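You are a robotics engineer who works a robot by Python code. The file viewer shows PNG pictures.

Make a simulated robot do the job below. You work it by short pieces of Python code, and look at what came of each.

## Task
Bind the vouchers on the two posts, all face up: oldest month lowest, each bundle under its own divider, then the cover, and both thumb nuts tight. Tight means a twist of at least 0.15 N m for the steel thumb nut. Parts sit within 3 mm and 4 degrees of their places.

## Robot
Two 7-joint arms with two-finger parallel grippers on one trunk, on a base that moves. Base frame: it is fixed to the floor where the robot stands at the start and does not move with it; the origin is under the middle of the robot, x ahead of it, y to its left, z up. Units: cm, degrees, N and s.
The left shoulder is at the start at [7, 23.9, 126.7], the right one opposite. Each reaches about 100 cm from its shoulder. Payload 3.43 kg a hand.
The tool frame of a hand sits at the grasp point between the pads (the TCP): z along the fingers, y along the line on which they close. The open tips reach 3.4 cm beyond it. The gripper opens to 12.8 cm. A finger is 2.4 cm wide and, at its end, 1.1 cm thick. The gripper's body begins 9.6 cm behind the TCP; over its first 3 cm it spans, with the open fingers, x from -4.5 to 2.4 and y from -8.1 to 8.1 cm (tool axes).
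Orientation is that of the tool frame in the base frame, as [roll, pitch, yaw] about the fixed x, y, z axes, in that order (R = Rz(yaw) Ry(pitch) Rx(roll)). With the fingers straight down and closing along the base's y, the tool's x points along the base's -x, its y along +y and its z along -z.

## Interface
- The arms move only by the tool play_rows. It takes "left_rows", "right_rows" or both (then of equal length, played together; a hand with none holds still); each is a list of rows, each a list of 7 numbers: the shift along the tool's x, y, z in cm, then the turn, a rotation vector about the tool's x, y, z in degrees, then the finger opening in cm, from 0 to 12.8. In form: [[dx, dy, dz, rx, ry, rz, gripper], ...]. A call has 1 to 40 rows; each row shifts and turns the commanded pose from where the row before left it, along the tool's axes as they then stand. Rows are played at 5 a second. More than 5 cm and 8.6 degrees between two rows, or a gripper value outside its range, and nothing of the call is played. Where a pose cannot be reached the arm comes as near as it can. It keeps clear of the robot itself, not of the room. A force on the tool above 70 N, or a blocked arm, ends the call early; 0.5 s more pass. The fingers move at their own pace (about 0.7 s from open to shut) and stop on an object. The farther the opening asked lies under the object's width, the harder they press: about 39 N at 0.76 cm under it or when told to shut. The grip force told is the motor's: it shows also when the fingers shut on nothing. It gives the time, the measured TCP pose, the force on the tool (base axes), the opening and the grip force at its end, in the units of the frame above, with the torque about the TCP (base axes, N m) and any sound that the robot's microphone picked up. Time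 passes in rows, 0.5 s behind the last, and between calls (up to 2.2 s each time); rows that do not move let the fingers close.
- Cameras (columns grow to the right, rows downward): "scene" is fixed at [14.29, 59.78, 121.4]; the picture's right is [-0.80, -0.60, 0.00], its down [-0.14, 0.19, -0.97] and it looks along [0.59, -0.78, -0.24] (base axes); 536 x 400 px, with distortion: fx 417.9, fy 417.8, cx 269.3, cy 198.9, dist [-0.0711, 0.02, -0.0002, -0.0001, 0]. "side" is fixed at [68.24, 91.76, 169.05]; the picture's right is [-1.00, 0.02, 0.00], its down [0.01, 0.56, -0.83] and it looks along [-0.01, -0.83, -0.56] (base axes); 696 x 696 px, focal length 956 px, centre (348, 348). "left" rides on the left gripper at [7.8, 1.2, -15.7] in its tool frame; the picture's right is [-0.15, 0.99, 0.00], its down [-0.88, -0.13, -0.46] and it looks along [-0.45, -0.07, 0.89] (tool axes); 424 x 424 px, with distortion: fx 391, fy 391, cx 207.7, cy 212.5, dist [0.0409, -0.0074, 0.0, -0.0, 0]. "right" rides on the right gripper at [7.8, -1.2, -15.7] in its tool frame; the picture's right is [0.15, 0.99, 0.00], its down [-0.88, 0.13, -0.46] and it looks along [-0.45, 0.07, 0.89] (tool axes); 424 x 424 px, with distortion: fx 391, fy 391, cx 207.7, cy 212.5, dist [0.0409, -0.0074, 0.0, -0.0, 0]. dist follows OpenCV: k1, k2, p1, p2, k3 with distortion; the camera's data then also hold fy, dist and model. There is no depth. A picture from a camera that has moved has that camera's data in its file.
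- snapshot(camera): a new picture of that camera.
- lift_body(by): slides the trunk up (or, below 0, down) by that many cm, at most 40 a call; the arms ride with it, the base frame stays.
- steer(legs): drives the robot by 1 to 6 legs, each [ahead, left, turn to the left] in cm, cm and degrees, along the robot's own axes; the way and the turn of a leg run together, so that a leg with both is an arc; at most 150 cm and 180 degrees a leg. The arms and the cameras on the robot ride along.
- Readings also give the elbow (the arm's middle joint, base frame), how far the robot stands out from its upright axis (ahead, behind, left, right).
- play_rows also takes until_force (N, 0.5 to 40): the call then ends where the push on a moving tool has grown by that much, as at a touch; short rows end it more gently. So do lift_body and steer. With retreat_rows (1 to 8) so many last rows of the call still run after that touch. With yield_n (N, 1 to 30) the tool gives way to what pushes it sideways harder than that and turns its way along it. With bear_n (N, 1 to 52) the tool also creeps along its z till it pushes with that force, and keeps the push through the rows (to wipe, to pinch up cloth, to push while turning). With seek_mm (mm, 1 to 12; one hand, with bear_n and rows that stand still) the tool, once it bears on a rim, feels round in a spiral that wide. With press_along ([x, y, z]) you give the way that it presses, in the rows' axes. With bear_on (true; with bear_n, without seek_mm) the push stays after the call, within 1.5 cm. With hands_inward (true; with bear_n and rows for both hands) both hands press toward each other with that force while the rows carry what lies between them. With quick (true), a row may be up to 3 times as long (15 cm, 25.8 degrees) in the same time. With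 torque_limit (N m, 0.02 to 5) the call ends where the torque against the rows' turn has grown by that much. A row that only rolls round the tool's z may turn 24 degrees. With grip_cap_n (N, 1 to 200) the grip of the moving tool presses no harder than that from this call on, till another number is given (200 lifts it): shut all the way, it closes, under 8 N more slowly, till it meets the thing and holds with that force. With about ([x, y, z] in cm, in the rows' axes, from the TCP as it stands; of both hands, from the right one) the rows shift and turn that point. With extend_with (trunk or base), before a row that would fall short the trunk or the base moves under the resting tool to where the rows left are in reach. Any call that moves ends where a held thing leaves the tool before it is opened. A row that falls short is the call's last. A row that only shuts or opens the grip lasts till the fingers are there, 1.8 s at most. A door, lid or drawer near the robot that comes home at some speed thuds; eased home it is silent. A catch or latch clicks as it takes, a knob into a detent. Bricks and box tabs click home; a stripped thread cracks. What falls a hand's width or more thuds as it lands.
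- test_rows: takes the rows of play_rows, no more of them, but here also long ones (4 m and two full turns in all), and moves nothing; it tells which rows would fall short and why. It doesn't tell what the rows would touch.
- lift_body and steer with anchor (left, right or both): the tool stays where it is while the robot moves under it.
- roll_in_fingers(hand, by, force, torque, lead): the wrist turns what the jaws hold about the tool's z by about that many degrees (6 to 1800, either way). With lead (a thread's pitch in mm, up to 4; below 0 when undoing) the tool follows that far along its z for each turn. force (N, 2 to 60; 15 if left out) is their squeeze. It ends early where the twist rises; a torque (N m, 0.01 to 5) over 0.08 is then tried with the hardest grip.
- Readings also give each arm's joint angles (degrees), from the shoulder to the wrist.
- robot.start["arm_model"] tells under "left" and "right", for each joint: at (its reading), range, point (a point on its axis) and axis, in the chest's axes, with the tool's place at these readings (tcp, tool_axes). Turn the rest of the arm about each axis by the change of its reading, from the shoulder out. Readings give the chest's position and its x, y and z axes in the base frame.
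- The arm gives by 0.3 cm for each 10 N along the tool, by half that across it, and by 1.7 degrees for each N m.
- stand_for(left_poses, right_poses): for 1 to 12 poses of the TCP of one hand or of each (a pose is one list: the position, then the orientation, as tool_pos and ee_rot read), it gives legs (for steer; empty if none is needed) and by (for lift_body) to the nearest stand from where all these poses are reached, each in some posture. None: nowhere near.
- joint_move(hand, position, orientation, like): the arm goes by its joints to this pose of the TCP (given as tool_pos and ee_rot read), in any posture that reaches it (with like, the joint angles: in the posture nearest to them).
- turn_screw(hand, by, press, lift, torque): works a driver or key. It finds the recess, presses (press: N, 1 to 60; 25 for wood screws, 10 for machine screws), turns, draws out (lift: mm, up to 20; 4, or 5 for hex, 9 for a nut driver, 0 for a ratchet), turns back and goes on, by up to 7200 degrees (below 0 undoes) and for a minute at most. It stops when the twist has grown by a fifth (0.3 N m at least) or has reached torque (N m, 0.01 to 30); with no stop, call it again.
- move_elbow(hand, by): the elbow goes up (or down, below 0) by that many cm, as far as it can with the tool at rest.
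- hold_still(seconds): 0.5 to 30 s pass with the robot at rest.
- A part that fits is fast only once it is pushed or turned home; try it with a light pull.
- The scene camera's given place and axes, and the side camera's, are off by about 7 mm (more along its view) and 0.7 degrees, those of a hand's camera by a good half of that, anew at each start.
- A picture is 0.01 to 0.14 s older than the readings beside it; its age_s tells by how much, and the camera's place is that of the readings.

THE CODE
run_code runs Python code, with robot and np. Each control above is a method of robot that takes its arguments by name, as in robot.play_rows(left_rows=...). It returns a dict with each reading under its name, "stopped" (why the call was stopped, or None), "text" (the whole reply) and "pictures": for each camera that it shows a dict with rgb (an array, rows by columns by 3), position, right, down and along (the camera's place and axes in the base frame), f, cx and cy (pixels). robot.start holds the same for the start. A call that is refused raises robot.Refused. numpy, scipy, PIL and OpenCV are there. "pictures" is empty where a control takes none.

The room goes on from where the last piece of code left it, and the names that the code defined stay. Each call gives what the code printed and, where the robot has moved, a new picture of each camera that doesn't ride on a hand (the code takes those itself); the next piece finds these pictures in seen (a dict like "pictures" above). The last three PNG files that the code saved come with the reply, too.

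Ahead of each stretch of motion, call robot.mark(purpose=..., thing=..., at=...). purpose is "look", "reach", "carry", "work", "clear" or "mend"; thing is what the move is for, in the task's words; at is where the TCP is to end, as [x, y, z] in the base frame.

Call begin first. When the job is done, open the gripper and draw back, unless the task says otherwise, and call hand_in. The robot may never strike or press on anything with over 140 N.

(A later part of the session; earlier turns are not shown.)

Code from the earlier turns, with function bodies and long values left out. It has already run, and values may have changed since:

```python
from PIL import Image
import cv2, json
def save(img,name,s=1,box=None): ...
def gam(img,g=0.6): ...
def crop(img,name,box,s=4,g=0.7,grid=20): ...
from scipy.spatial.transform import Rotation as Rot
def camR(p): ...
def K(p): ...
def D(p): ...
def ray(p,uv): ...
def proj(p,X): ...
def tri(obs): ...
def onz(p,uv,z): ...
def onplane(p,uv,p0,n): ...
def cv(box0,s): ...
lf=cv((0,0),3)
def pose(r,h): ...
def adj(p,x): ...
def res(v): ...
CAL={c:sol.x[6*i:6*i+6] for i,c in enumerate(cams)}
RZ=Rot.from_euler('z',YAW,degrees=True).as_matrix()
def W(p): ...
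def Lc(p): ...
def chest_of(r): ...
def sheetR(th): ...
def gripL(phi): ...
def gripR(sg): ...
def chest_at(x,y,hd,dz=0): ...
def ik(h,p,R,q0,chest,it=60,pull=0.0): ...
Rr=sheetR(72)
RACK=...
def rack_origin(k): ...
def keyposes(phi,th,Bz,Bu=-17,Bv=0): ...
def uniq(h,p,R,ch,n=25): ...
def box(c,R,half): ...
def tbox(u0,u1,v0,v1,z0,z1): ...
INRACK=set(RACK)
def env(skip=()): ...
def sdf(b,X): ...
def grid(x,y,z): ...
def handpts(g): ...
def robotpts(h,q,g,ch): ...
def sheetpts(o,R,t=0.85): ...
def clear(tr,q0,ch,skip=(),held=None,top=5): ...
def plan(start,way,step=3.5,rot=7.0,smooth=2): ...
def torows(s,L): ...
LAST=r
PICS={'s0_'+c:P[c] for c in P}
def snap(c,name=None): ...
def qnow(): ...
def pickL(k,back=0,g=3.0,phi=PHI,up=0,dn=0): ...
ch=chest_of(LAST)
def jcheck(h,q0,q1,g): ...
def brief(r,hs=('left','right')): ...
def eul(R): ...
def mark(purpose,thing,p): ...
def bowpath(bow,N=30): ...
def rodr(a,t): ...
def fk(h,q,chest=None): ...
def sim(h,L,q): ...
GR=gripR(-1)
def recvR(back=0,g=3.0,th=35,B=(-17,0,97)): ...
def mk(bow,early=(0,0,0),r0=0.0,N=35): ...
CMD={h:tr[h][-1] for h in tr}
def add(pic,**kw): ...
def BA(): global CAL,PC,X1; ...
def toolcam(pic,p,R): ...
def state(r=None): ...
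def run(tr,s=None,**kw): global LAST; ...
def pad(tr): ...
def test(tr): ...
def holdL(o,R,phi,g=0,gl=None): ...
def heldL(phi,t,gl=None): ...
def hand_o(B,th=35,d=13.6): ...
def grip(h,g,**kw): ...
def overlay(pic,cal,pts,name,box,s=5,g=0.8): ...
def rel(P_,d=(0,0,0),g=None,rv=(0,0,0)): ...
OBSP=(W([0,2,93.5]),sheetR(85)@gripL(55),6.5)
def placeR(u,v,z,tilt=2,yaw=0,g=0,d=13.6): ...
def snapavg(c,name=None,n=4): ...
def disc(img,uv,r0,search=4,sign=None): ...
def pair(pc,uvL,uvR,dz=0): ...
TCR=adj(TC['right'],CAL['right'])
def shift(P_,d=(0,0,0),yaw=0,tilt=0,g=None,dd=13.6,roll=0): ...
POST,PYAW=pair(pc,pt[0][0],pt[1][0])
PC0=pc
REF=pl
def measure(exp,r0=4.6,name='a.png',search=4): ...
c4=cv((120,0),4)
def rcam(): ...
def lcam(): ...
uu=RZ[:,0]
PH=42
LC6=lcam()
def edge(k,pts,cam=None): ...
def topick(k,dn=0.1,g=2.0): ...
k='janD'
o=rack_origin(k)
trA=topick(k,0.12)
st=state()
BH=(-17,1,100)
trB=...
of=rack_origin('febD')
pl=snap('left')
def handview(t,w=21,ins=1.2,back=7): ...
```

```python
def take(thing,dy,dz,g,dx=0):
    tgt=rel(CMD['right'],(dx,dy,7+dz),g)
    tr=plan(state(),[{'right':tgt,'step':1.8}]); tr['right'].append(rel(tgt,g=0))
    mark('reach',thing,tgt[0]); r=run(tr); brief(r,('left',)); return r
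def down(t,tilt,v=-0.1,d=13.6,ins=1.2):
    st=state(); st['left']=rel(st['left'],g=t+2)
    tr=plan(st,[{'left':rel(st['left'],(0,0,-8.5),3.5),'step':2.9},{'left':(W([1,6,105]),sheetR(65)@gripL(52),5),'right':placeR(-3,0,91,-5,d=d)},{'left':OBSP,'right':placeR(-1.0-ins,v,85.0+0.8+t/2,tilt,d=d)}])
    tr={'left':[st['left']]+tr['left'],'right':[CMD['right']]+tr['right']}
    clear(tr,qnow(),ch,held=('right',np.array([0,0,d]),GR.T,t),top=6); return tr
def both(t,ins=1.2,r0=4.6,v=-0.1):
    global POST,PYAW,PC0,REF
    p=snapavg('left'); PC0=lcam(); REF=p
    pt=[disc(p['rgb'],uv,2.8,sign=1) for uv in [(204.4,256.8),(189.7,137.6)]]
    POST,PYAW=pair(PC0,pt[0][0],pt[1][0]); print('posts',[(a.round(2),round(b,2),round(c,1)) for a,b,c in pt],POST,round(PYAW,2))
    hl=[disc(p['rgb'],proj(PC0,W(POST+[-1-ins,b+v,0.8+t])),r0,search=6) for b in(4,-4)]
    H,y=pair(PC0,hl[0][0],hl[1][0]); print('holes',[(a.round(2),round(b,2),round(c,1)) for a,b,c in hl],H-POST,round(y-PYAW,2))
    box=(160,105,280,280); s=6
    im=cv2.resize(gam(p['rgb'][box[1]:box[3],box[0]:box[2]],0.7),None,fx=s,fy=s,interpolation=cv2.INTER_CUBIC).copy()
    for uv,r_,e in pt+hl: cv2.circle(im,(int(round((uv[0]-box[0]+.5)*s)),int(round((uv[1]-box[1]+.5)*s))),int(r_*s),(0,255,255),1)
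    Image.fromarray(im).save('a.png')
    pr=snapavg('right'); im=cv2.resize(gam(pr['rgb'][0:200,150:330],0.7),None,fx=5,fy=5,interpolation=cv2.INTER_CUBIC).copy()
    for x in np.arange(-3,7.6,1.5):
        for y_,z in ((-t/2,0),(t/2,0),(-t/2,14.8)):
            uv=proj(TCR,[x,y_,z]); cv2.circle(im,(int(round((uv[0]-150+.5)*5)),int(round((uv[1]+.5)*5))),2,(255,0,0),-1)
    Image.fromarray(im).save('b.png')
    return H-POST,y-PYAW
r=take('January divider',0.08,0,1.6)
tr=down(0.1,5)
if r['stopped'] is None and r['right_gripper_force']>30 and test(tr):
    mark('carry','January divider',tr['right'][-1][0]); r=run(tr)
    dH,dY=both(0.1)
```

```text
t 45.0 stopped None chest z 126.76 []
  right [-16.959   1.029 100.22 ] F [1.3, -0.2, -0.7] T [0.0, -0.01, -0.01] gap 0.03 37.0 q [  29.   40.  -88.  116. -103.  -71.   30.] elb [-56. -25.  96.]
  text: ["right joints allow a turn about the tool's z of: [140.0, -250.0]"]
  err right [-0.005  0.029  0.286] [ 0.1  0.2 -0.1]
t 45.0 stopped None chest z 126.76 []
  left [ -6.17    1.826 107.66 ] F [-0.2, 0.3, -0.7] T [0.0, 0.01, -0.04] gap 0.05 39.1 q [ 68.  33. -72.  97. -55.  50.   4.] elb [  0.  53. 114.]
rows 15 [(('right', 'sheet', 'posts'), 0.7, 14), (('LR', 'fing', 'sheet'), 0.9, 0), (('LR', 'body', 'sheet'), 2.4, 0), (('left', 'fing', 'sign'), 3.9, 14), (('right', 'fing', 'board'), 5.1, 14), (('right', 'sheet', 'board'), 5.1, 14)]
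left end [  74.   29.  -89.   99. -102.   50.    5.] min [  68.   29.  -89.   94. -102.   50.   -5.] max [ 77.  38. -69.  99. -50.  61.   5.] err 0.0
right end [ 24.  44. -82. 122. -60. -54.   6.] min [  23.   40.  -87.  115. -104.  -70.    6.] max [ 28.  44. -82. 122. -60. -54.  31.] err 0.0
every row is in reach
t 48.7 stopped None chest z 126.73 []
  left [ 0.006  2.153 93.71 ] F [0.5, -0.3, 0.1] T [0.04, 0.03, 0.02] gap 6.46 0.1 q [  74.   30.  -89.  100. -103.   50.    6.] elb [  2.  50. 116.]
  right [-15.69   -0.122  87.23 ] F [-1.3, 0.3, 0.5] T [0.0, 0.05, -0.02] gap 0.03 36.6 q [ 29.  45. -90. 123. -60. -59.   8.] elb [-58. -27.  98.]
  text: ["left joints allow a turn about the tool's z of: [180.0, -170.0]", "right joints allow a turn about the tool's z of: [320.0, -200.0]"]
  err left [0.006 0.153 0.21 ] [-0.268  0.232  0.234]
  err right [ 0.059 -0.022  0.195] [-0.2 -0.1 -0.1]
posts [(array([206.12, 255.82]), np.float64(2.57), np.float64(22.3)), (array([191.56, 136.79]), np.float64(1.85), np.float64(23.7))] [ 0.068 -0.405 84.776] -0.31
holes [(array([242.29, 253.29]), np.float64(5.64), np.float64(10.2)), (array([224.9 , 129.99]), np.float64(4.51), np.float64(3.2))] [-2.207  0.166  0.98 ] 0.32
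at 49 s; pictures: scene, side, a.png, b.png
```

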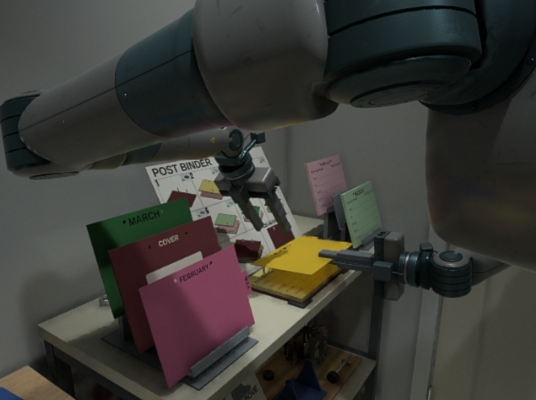

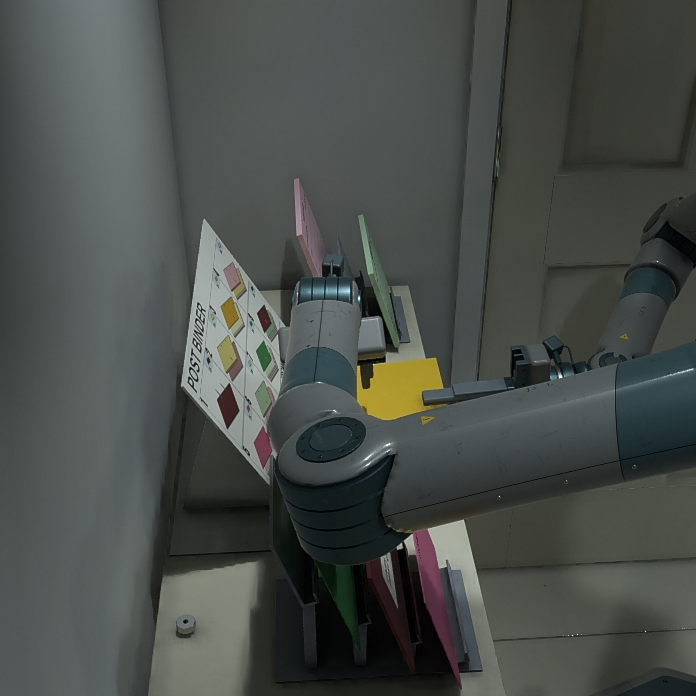

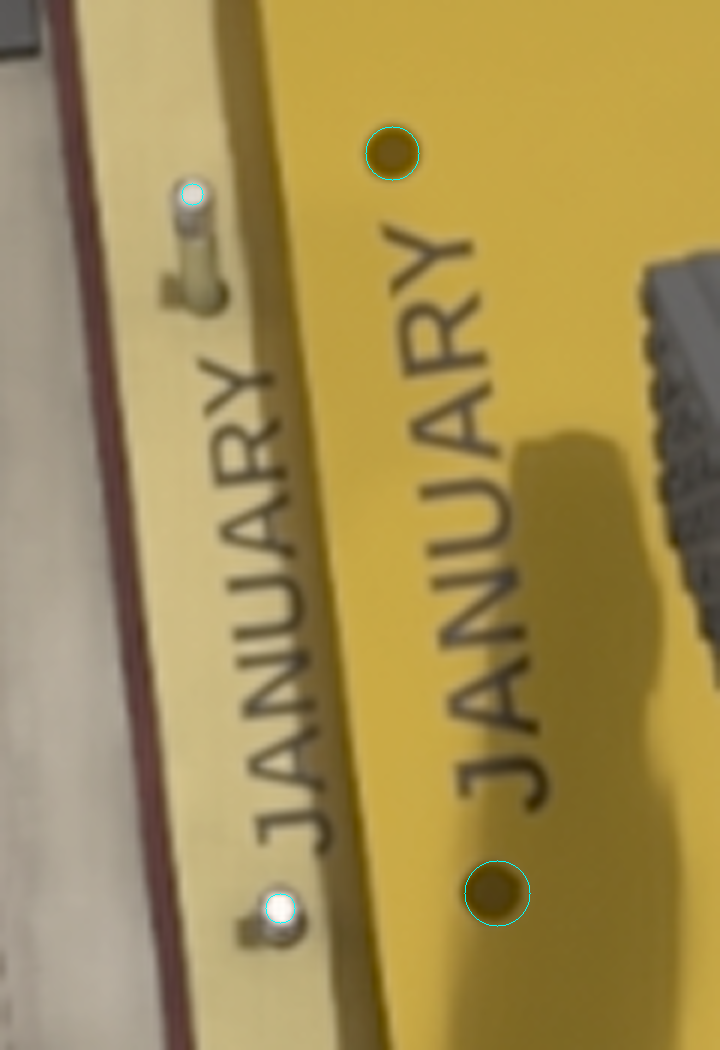

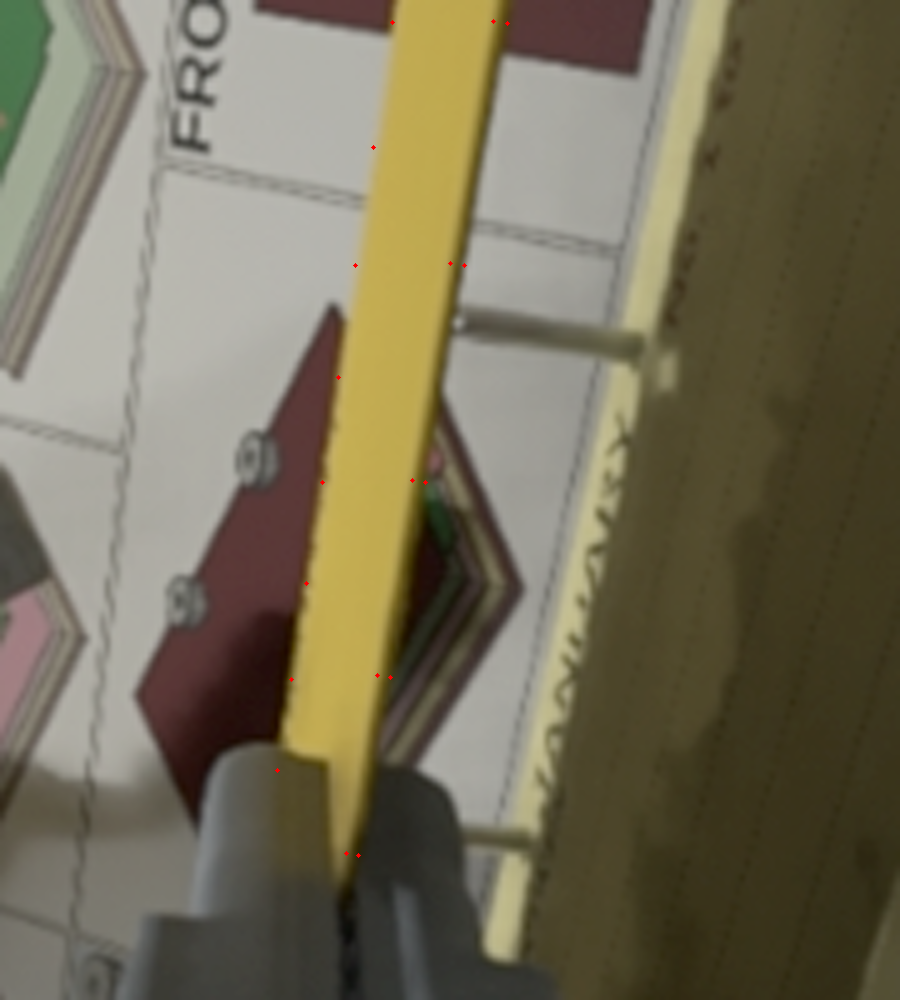

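```python
def over(thing,dH,dY,t,tilt,d=13.6):
    tgt=shift(CMD['right'],(-dH[0]+0.5*t*np.radians(tilt),-dH[1],t+0.3-dH[2]),yaw=-dY,dd=d)
    tr=plan(state(),[{'right':tgt,'step':1.2}])
    mark('carry',thing,tgt[0]); r=run(tr)
    return measure(POST+[0,0,t+0.3])
d,y,p_=over('January divider',np.array([-2.19,0.166,0.98]),0.1,0.1,5)
```

```text
t 49.9 stopped None chest z 126.76 []
  right [-13.524  -0.269  86.66 ] F [-0.1, -0.1, -0.5] T [0.02, 0.04, -0.02] gap 0.03 37.2 q [ 31.  43. -90. 120. -59. -58.  10.] elb [-56. -27.  98.]
  text: ["right joints allow a turn about the tool's z of: [320.0, -210.0]"]
  err right [ 0.03  -0.027  0.205] [-0.2 -0.1  0. ]
[(array([206.47, 255.99]), np.float64(2.21), np.float64(32.6)), (array([192.73, 132.15]), np.float64(3.51), np.float64(28.9))] cam shift [ 0.68 -0.33]
holes-posts [-0.06   0.049  0.986] yaw -0.65
at 50 s; pictures: scene, side, a.png
```

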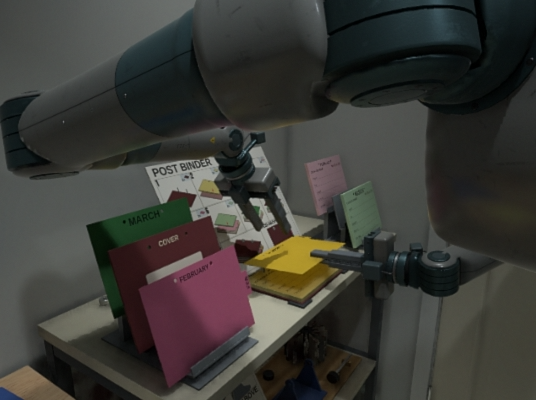

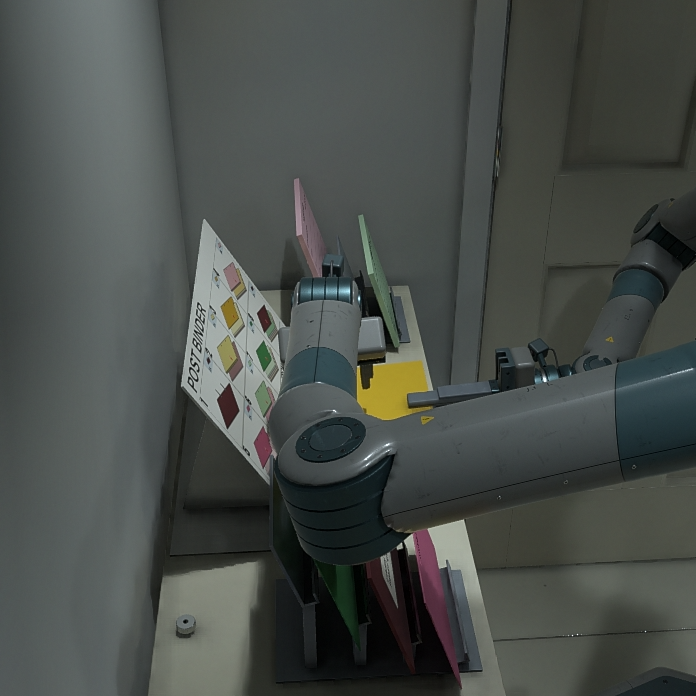

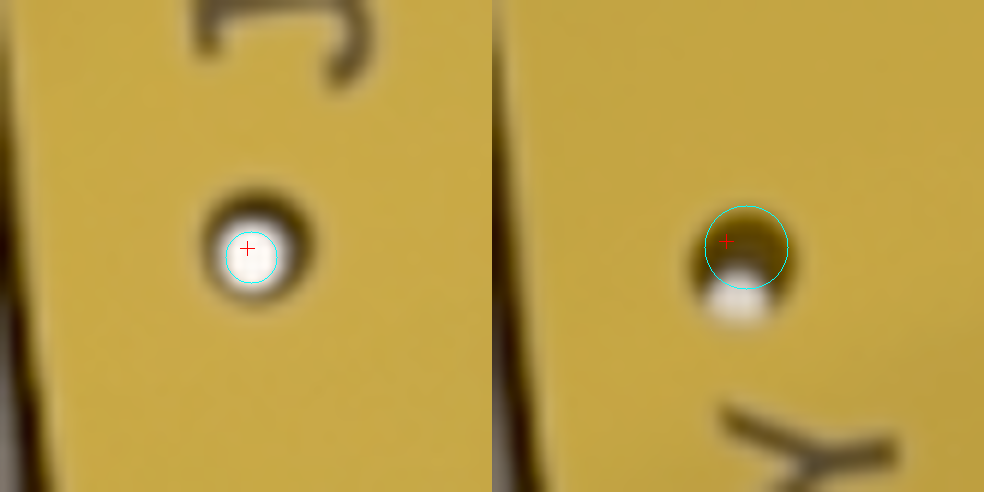

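```python
def lower(thing,du,dv,dz,f=4,yaw=0,d=13.6):
    a=shift(CMD['right'],(du,dv,-0.15),yaw=yaw,dd=d); b=shift(a,(0,0,-min(0.7,dz-0.15))); tgt=shift(a,(0,0,0.15-dz))
    way=[{'right':a},{'right':b,'step':0.24}]+([{'right':tgt,'step':0.5}] if dz>0.86 else [])
    mark('carry',thing,tgt[0]); r=run(plan(state(),way,smooth=0),until_force=f); return r
def release(thing,g,up=0.0,back=5):
    st={'right':shift(CMD['right'],(0,0,up),g=g)}
    tr=plan(st,[{'right':shift(st['right'],(-back,0,0)),'step':0.85}]); tr['right']=[st['right']]+tr['right']
    mark('clear',thing,tr['right'][-1][0]); return run(tr)
def views():
    pl=snapavg('left'); crop(pl['rgb'],'a.png',(100,0,424,340),2.5)
    pr=snapavg('right'); crop(pr['rgb'],'b.png',(120,0,340,260),4); return pl,pr
r=lower('January divider',0.04,0.045,3.1,3.5); _=views()
```

```text
t 51.9 stopped stopped in row 8 (right hand): the force on the tool changed by as much as was asked; the commanded pose now lies on the row's line, as far along as the tool got chest z 126.76 []
  right [-13.519  -0.169  85.34 ] F [-0.4, 0.6, 1.6] T [0.06, -0.21, 0.05] gap 0.03 37.4 q [ 30.  42. -89. 117. -62. -57.  12.] elb [-56. -26.  97.]
  text: ["right joints allow a turn about the tool's z of: [320.0, -210.0]", "stopped in row 8 (right hand): the force on the tool changed by as much as was asked; the commanded pose now lies on the row's line, as far along as the tool got"]
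  err right [-0.005  0.028  1.985] [-0.102 -0.7   -0.099]
at 52 s; pictures: scene, side, a.png, b.png
```

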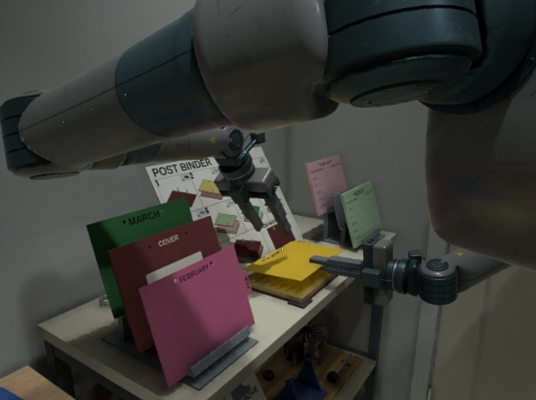

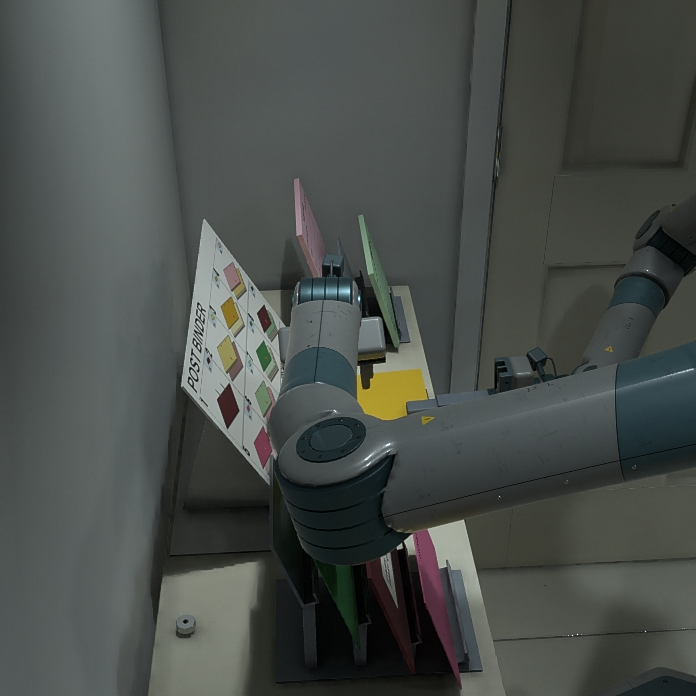

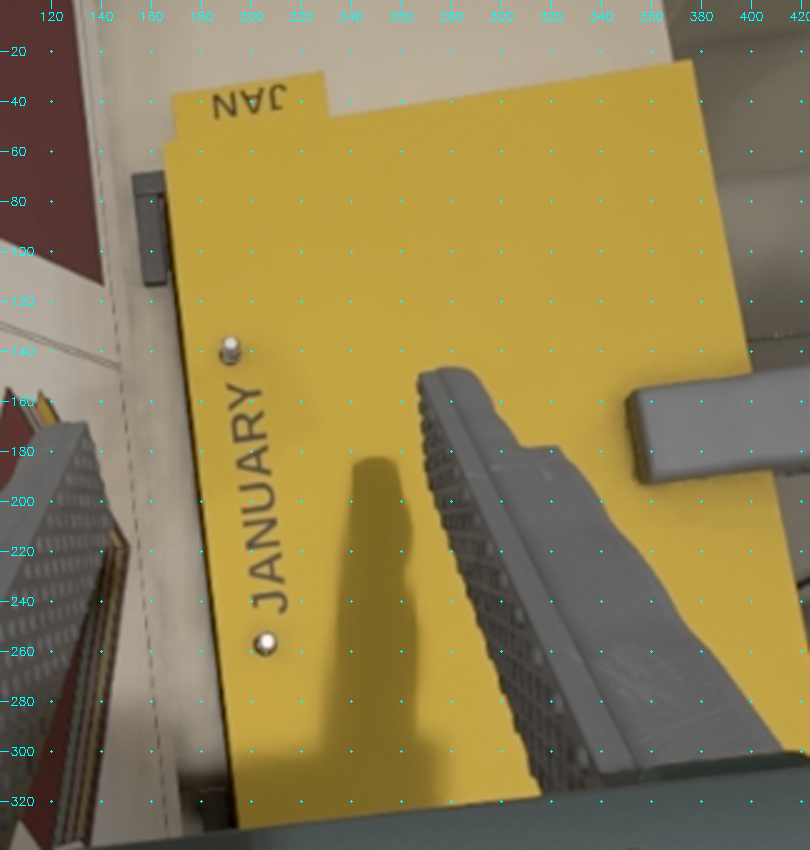

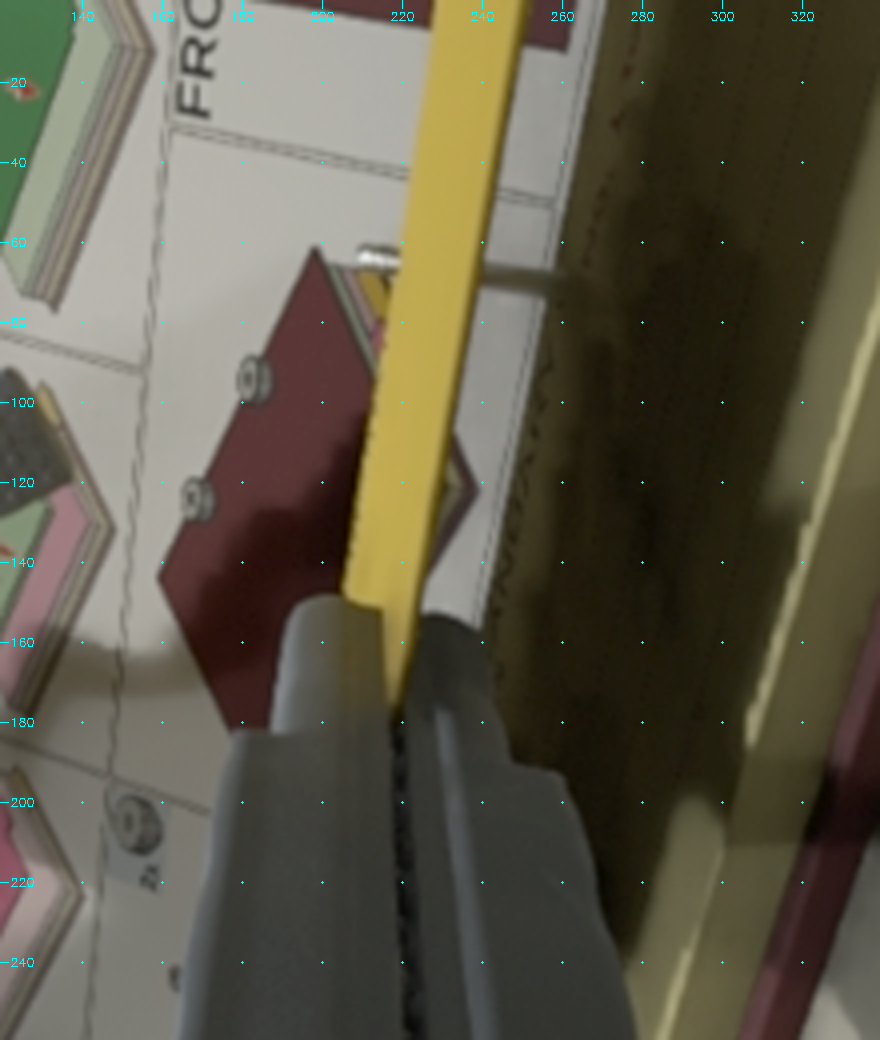

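```python
def zoomposts(name='a.png',p=None,g=0.6):
    p=p or snapavg('left',n=8); ims=[]
    for uv in [(206,256),(192,138)]:
        x0,y0=uv[0]-15,uv[1]-15; ims.append(cv2.resize(gam(p['rgb'][y0:y0+31,x0:x0+31],g),None,fx=18,fy=18,interpolation=cv2.INTER_CUBIC))
    Image.fromarray(np.hstack(ims)).save(name); return p
p=zoomposts()
pt=[disc(p['rgb'],uv,2.6,sign=1) for uv in [(206,256),(192,137)]]; print(pt)
for (uv,_,_),c in zip(pt,[(206,256),(192,138)]):
    Y=onz(PC0,uv,POST[2]); print([(proj(PC0,Y-[0,0,dz])-c+15.5)*18 for dz in(0,0.9)])
pr=snapavg('right',n=8); crop(pr['rgb'],'b.png',(195,45,275,90),12,grid=10)
print(robot.hold_still(seconds=0.6)['text'])
```

```text
[(array([206.486, 255.955]), np.float64(2.6031074607835194), np.float64(18.64642836380715)), (array([191.738, 136.62 ]), np.float64(2.20443410892869), np.float64(19.951623091141908))]
[array([287.752, 278.186]), array([287.355, 287.09 ])]
[array([274.284, 254.168]), array([282.659, 333.389])]
time_s: 52.5
left_tool_pos: [69.25, -14.08, 93.69]
left_ee_rot: [173.6, -35.1, -83.1]
left_ft_force: [0.1, -0.3, 0.4]
left_mean force: [-0.29, 0.34, 0.06]
left_torque: [0.04, 0.03, -0.01]
left_finger_gap: 6.46
left_gripper_force: 0.1
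left_joint angles: [74.4, 30.1, -88.9, 100.0, -103.2, 50.1, 6.4]
left_elbow: [67.92, 33.45, 116.19]
right_tool_pos: [55.69, -17.19, 85.2]
right_ee_rot: [-94.8, -0.1, -87.1]
right_ft_force: [1.1, 0.6, -0.7]
right_mean force: [1.16, 0.29, 1.22]
right_torque: [0.0, -0.04, 0.04]
right_finger_gap: 0.03
right_gripper_force: 36.6
right_joint angles: [29.8, 42.3, -89.2, 117.6, -61.4, -57.2, 11.5]
right_elbow: [14.66, -45.26, 97.2]
trunk travel left (down, up): [-74.7, 19.3]
robot x, y, heading: [11.38, 10.21, -21.8]
stands out: [68.2, 29.9, 49.3, 57.3]
chest position: [11.45, 9.94, 126.76]
chest axes: [[0.9295, -0.3689, -0.0036], [0.3689, 0.9295, 0.0003], [0.0032, -0.0016, 1.0]]
at 53 s; pictures: scene, side, a.png, b.png
```

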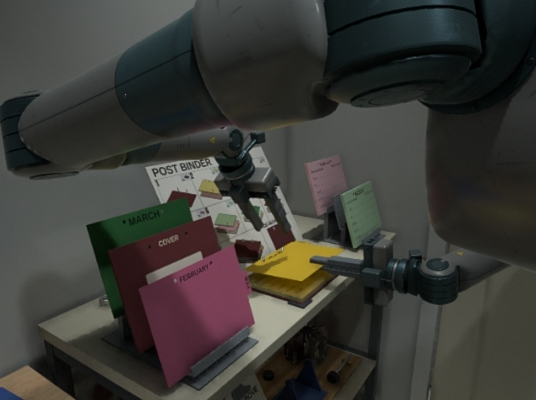

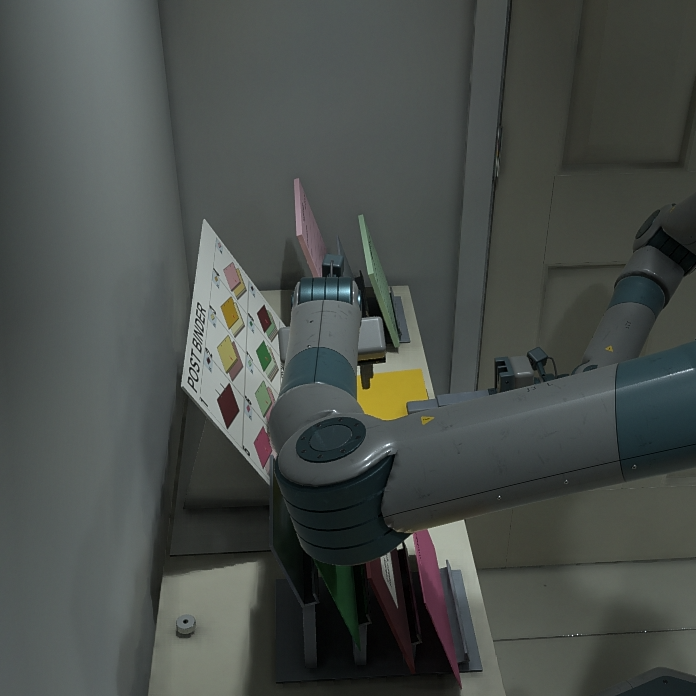

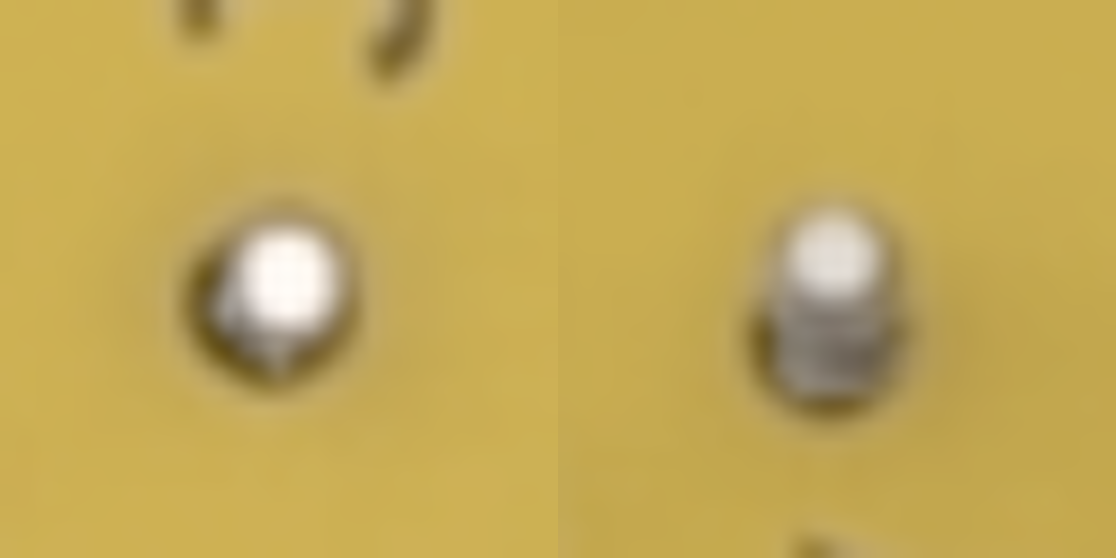

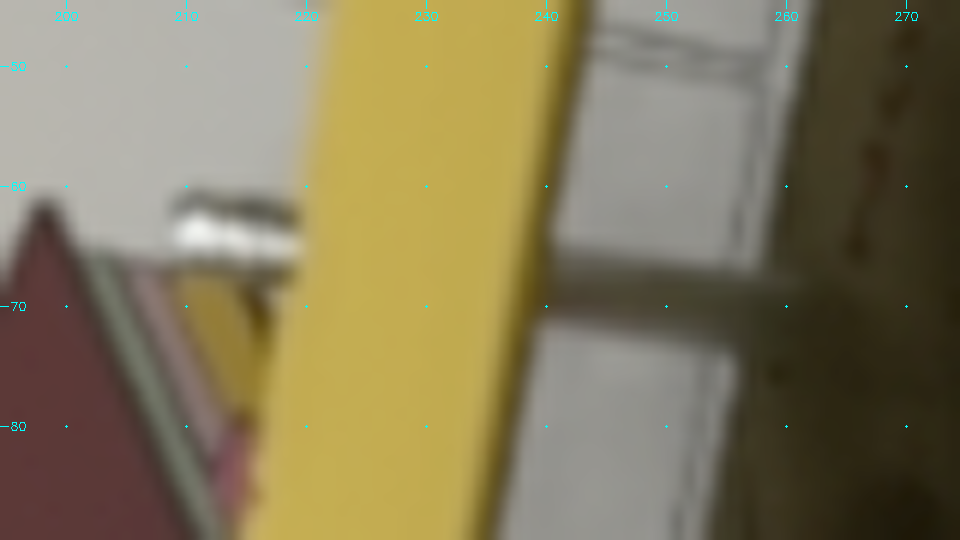

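```python
CMD['right']=(W([-13.514,-0.197,85.07]),placeR(0,0,0,5,-0.1)[1],0)
OFF={'left':RZ@np.array([-0.03,0.18,0.03]),'right':RZ@np.array([0.04,0.02,0.19])}
def run(tr,s=None,**kw):
    global LAST
    s=s or state()
    r=robot.play_rows(**{h+'_rows':torows(s[h],tr[h]) for h in tr},**kw)
    LAST={**LAST,**r}
    brief(r,tuple(tr))
    ex=[l for l in r['text'].split('\n') if not any(l.startswith(x) for x in('left_','right_','time_s','trunk','robot x','stands','chest','stopped','left joints','right joints')) or 'mean' in l]
    if ex: print('  text:',ex)
    for h in tr:
        CMD[h]=tr[h][-1]; p,R=pose(LAST,h)
        if r['stopped']:
            L=[s[h]]+tr[h]; best=None
            for a,b in zip(L[:-1],L[1:]):
                dv=b[0]-a[0]; x=np.clip((p-OFF[h]-a[0])@dv/max(dv@dv,1e-9),0,1); q=a[0]+x*dv; e=np.linalg.norm(p-OFF[h]-q)
                if best is None or e<best[0]: best=(e,(q,b[1],b[2]))
            CMD[h]=best[1]; print('  short by',RZ.T@(tr[h][-1][0]-CMD[h][0]))
        print('  err',h,RZ.T@(p-CMD[h][0]),RZ.T@Rot.from_matrix(R@CMD[h][1].T).as_rotvec(degrees=True))
    return r
a=shift(CMD['right'],(-0.05,-0.03,0)); tgt=shift(a,(0,0,-1.7))
mark('carry','January divider',tgt[0]); r=run(plan(state(),[{'right':a},{'right':tgt,'step':0.3}],smooth=0),until_force=5)
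_=views()
```

```text
t 54.4 stopped None chest z 126.76 []
  right [-13.556  -0.117  83.59 ] F [0.5, 0.2, -0.6] T [0.0, 0.02, -0.01] gap 0.03 36.9 q [ 29.  42. -89. 115. -63. -56.  13.] elb [-57. -25.  97.]
  err right [0.008 0.11  0.22 ] [-0.2   -0.099 -0.1  ]
at 54 s; pictures: scene, side, a.png, b.png
```

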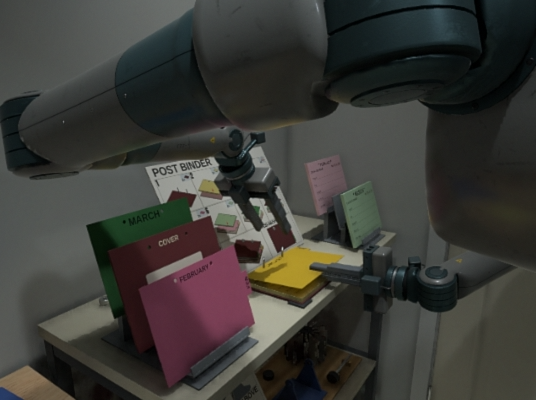

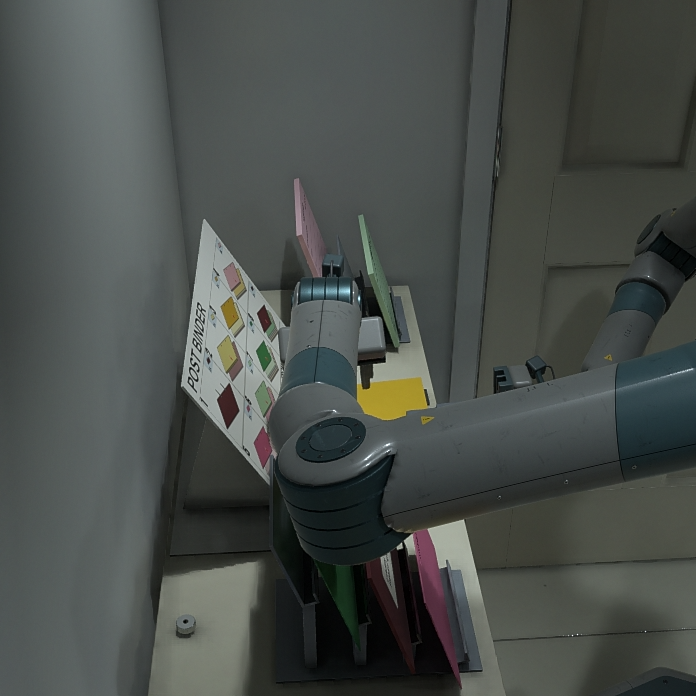

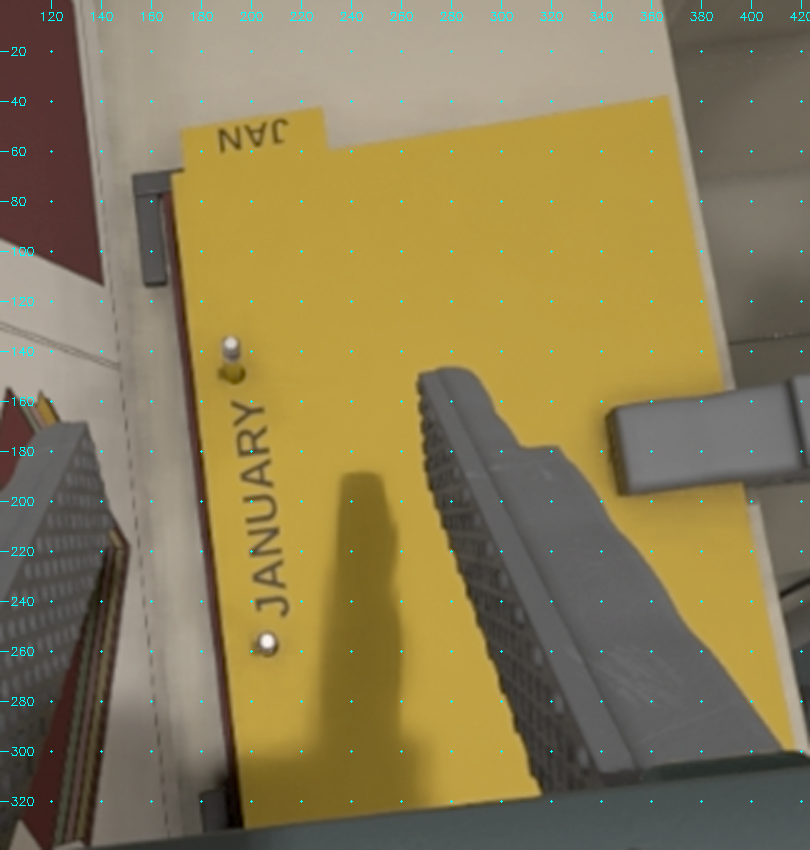

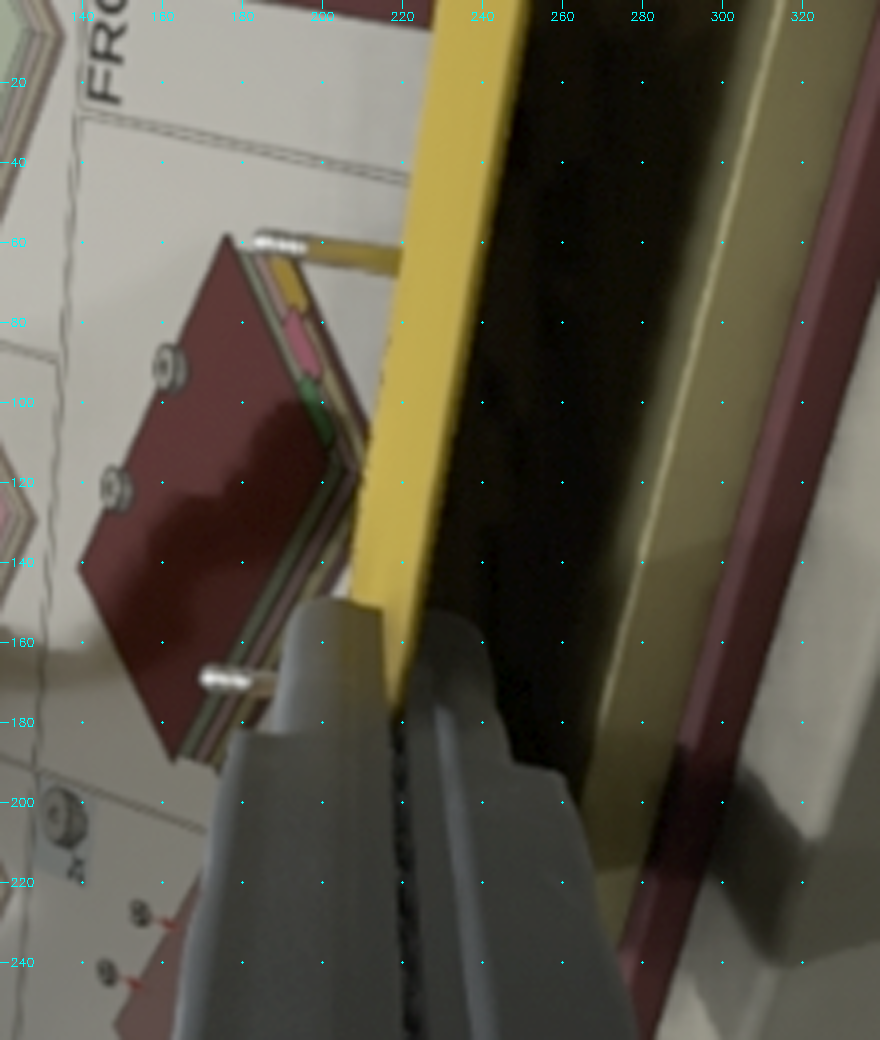

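```python
r=release('January divider',1.0); _=views()
PH=40; GL=np.array([-0.3,8.8,0]); BH=(-17,-3,100); k='febB'; o=rack_origin(k)
tr=plan(state(),[{'left':(W([2,-5,102]),sheetR(80)@gripL(48),4.5),'right':(W([-21,-1,89.5]),sheetR(18)@GR,2.2)},{'left':pickL(k,8.5,3,PH),'right':recvR(7,3.0,B=BH)}])
qq=clear(tr,qnow(),ch,top=8)
st={h:tr[h][-1] for h in tr}; t=pickL(k,0,2.4,PH,dn=0.08); trA=plan(st,[{'left':t,'step':1.7}]); qq=clear(trA,qq,ch,top=8,skip=(k,))
st['left']=t
trB=plan(st,[{'left':holdL(o+Rr@[3,0,0.25],Rr,PH),'step':1.5},{'left':holdL(o+Rr@[7,13,1.5],Rr,PH)},{'left':holdL(hand_o(BH),sheetR(35),PH),'rot':5.5}])
clear(trB,qq,ch,skip=(k,),held=heldL(PH,0.88),top=10)
print(robot.test_rows(left_rows=torows(CMD['left'],tr['left'][1::2]+trA['left']+trB['left']))['text'])
```

```text
t 56.8 stopped None chest z 126.75 []
  right [-18.558  -0.197  83.64 ] F [-0.4, 0.4, 0.4] T [-0.04, 0.01, -0.02] gap 1.03 0.1 q [ 25.  46. -91. 119. -68. -59.  14.] elb [-60. -27.  97.]
  err right [0.006 0.03  0.27 ] [-0.2    0.001 -0.1  ]
rows 10 [(('right', 'fing', 'table'), 1.7, 0), (('right', 'fing', 'board'), 2.0, 0), (('left', 'fing', 'febB'), 3.0, 9), (('left', 'fing', 'sign'), 4.1, 0), (('left', 'body', 'sign'), 4.6, 9), (('left', 'fing', 'posts'), 5.9, 0), (('left', 'fore', 'marD'), 7.1, 0), (('left', 'elbow', 'marD'), 7.9, 0)]
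left end [ 78.   6. -74.  58. -78.  52. -16.] min [  75.    6.  -89.   58. -102.   50.  -16.] max [ 78.  29. -74.  98. -78.  52.   5.] err 0.0
right end [  21.   46.  -85.  113. -112.  -74.   40.] min [  20.   45.  -90.  113. -112.  -74.   16.] max [ 25.  46. -85. 118. -70. -59.  40.] err 0.0
rows 8 [(('left', 'fing', 'febB_sup'), 0.8, 7), (('left', 'body', 'sign'), 3.6, 7), (('left', 'fing', 'janB_sup'), 6.1, 7), (('left', 'fing', 'sign'), 7.1, 5), (('left', 'fing', 'marB'), 7.8, 7), (('left', 'body', 'wallB'), 8.1, 0), (('left', 'wrist', 'sign'), 8.4, 7), (('left', 'flange', 'sign'), 8.5, 7)]
left end [ 75.  -6. -73.  40. -76.  50. -26.] min [ 75.  -6. -74.  40. -78.  50. -26.] max [ 78.   6. -73.  58. -76.  51. -17.] err 0.0
rows 16 [(('left', 'sheet', 'febB_sup'), 0.1, 0), (('left', 'sheet', 'febB_lip'), 0.3, 2), (('left', 'fing', 'febB_sup'), 1.1, 0), (('left', 'sheet', 'marB'), 1.1, 10), (('left', 'sheet', 'janB_sup'), 1.9, 8), (('left', 'sheet', 'wallR'), 3.0, 2), (('LR', 'sheet', 'fing'), 3.4, 15), (('left', 'body', 'sign'), 3.6, 0), (('left', 'body', 'marD'), 5.6, 15), (('left', 'sheet', 'janB_lip'), 5.6, 0)]
left end [ 64.  38. -67. 102. -56.  51.   4.] min [ 64.  -6. -76.  40. -79.  50. -26.] max [ 78.  38. -67. 102. -56.  52.   4.] err 0.0
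every row is in reach
at 57 s; pictures: scene, side, a.png, b.png
```

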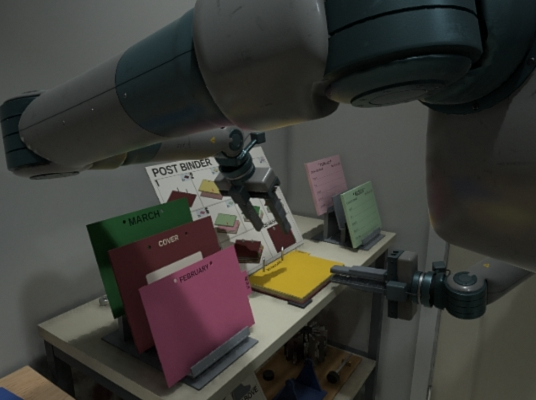

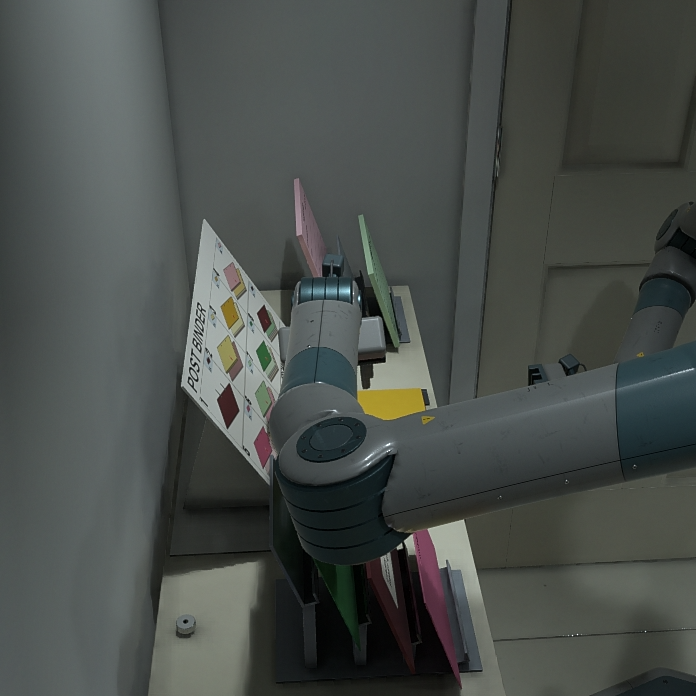

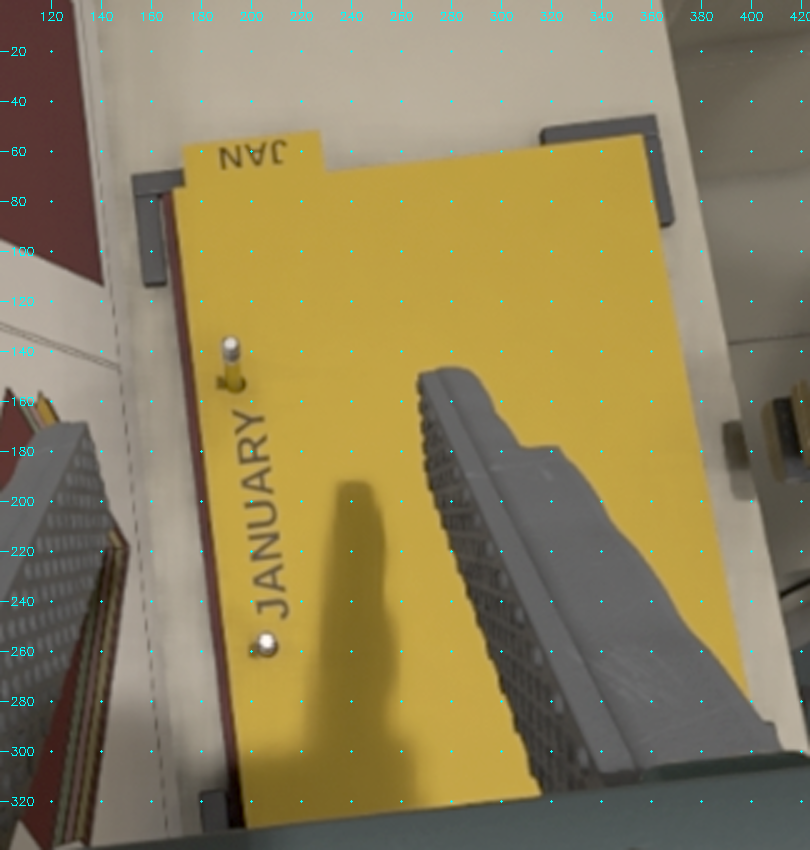

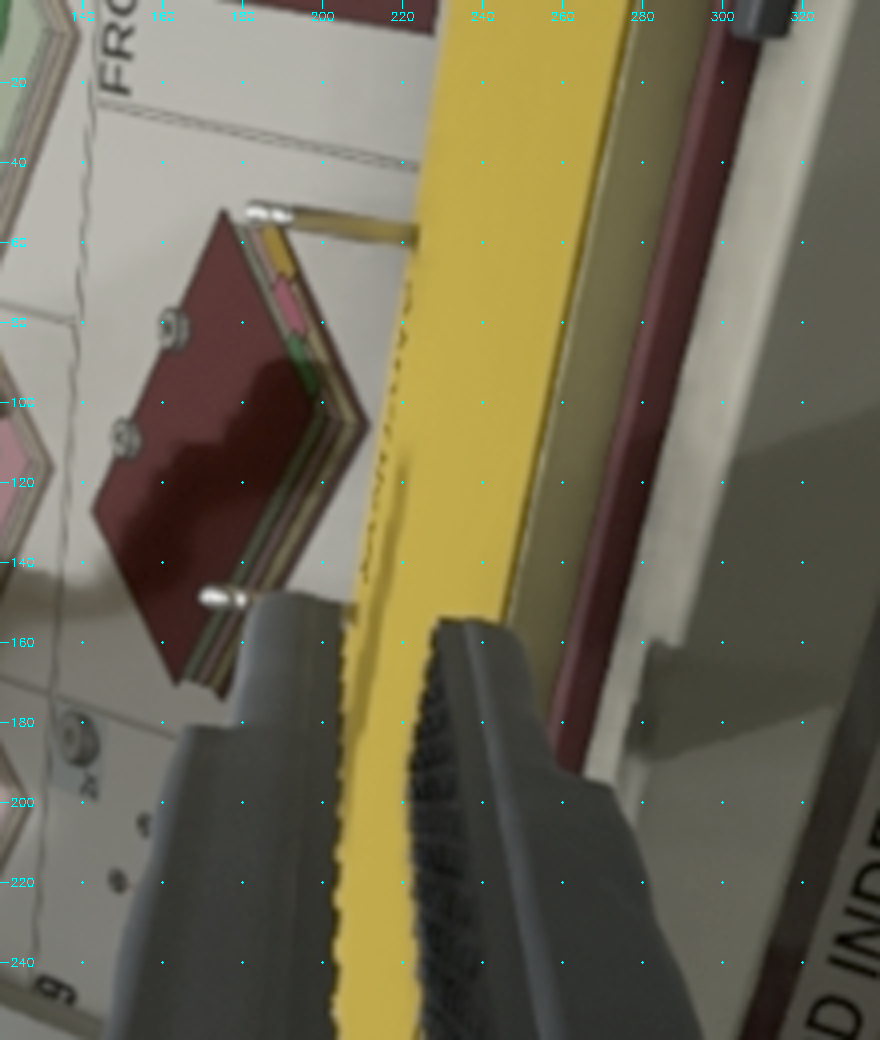

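```python
for nm,a,u in [('stack far',(417,200),1.2),('stack far',(363,530),1.2),('stack near',(588,200),-13.6),('stack near',(525,500),-13.6),('board near',(665,200),-13.6),('post',(244,210),0),('post',(199,594),0)]:
    print(nm,Lc(onplane(rcam(),c4(*a),W([u,0,0]),uu)))
t=pickL(k,0,2.6,PH,dn=0.1)
tr=plan(state(),[{'left':(W([2,-5,102]),sheetR(80)@gripL(48),4.5),'right':(W([-21,-1,89.5]),sheetR(18)@GR,2.2)},{'left':pickL(k,8.5,3,PH),'right':recvR(7,3.0,B=BH)},{'left':t,'step':1.7}])
mark('reach','February bundle',t[0]); r=run(tr)
def pickview(k,name='a.png'):
    p=snapavg('left'); o=rack_origin(k); u,z,v,t,w,ins=RACK[k]; s=3
    im=cv2.resize(gam(p['rgb'][0:330,60:380],0.7),None,fx=s,fy=s,interpolation=cv2.INTER_CUBIC).copy()
    pts=[o+Rr@[ins,b,n] for b in np.linspace(-w/2,w/2,8) for n in(-t/2,t/2)]+[o+Rr@[-12.4-ins,w/2,n] for n in(-t/2,t/2)]
    for uv in proj(lcam(),pts): cv2.circle(im,(int(round((uv[0]-60+.5)*s)),int(round((uv[1]+.5)*s))),2,(0,0,255),-1)
    Image.fromarray(im).save(name); return p
_=pickview(k)
```

```text
stack far [ 1.2   -4.547 81.237]
stack far [ 1.2    2.406 81.285]
stack near [-13.6   -6.09  81.28]
stack near [-13.6    -2.485  81.295]
board near [-13.6    -6.216  80.362]
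post [-0.    -3.986 84.769]
post [-0.     3.944 84.844]
t 61.4 stopped None chest z 126.61 []
  left [  3.946 -24.029 101.34 ] F [0.9, -0.7, 0.3] T [0.01, 0.03, 0.0] gap 2.8 0.0 q [ 75.  -4. -73.  44. -78.  49. -23.] elb [ -6.  25. 117.]
  right [-22.781  -3.103  96.24 ] F [0.6, 0.0, -0.9] T [0.0, -0.01, -0.02] gap 2.83 0.1 q [  23.   47.  -89.  113. -111.  -76.   38.] elb [-61. -27.  98.]
  err left [0.237 0.221 0.272] [-0.056  0.334  0.33 ]
  err right [-0.047 -0.103  0.255] [-0.3    0.3   -0.101]
at 61 s; pictures: scene, side, a.png
```

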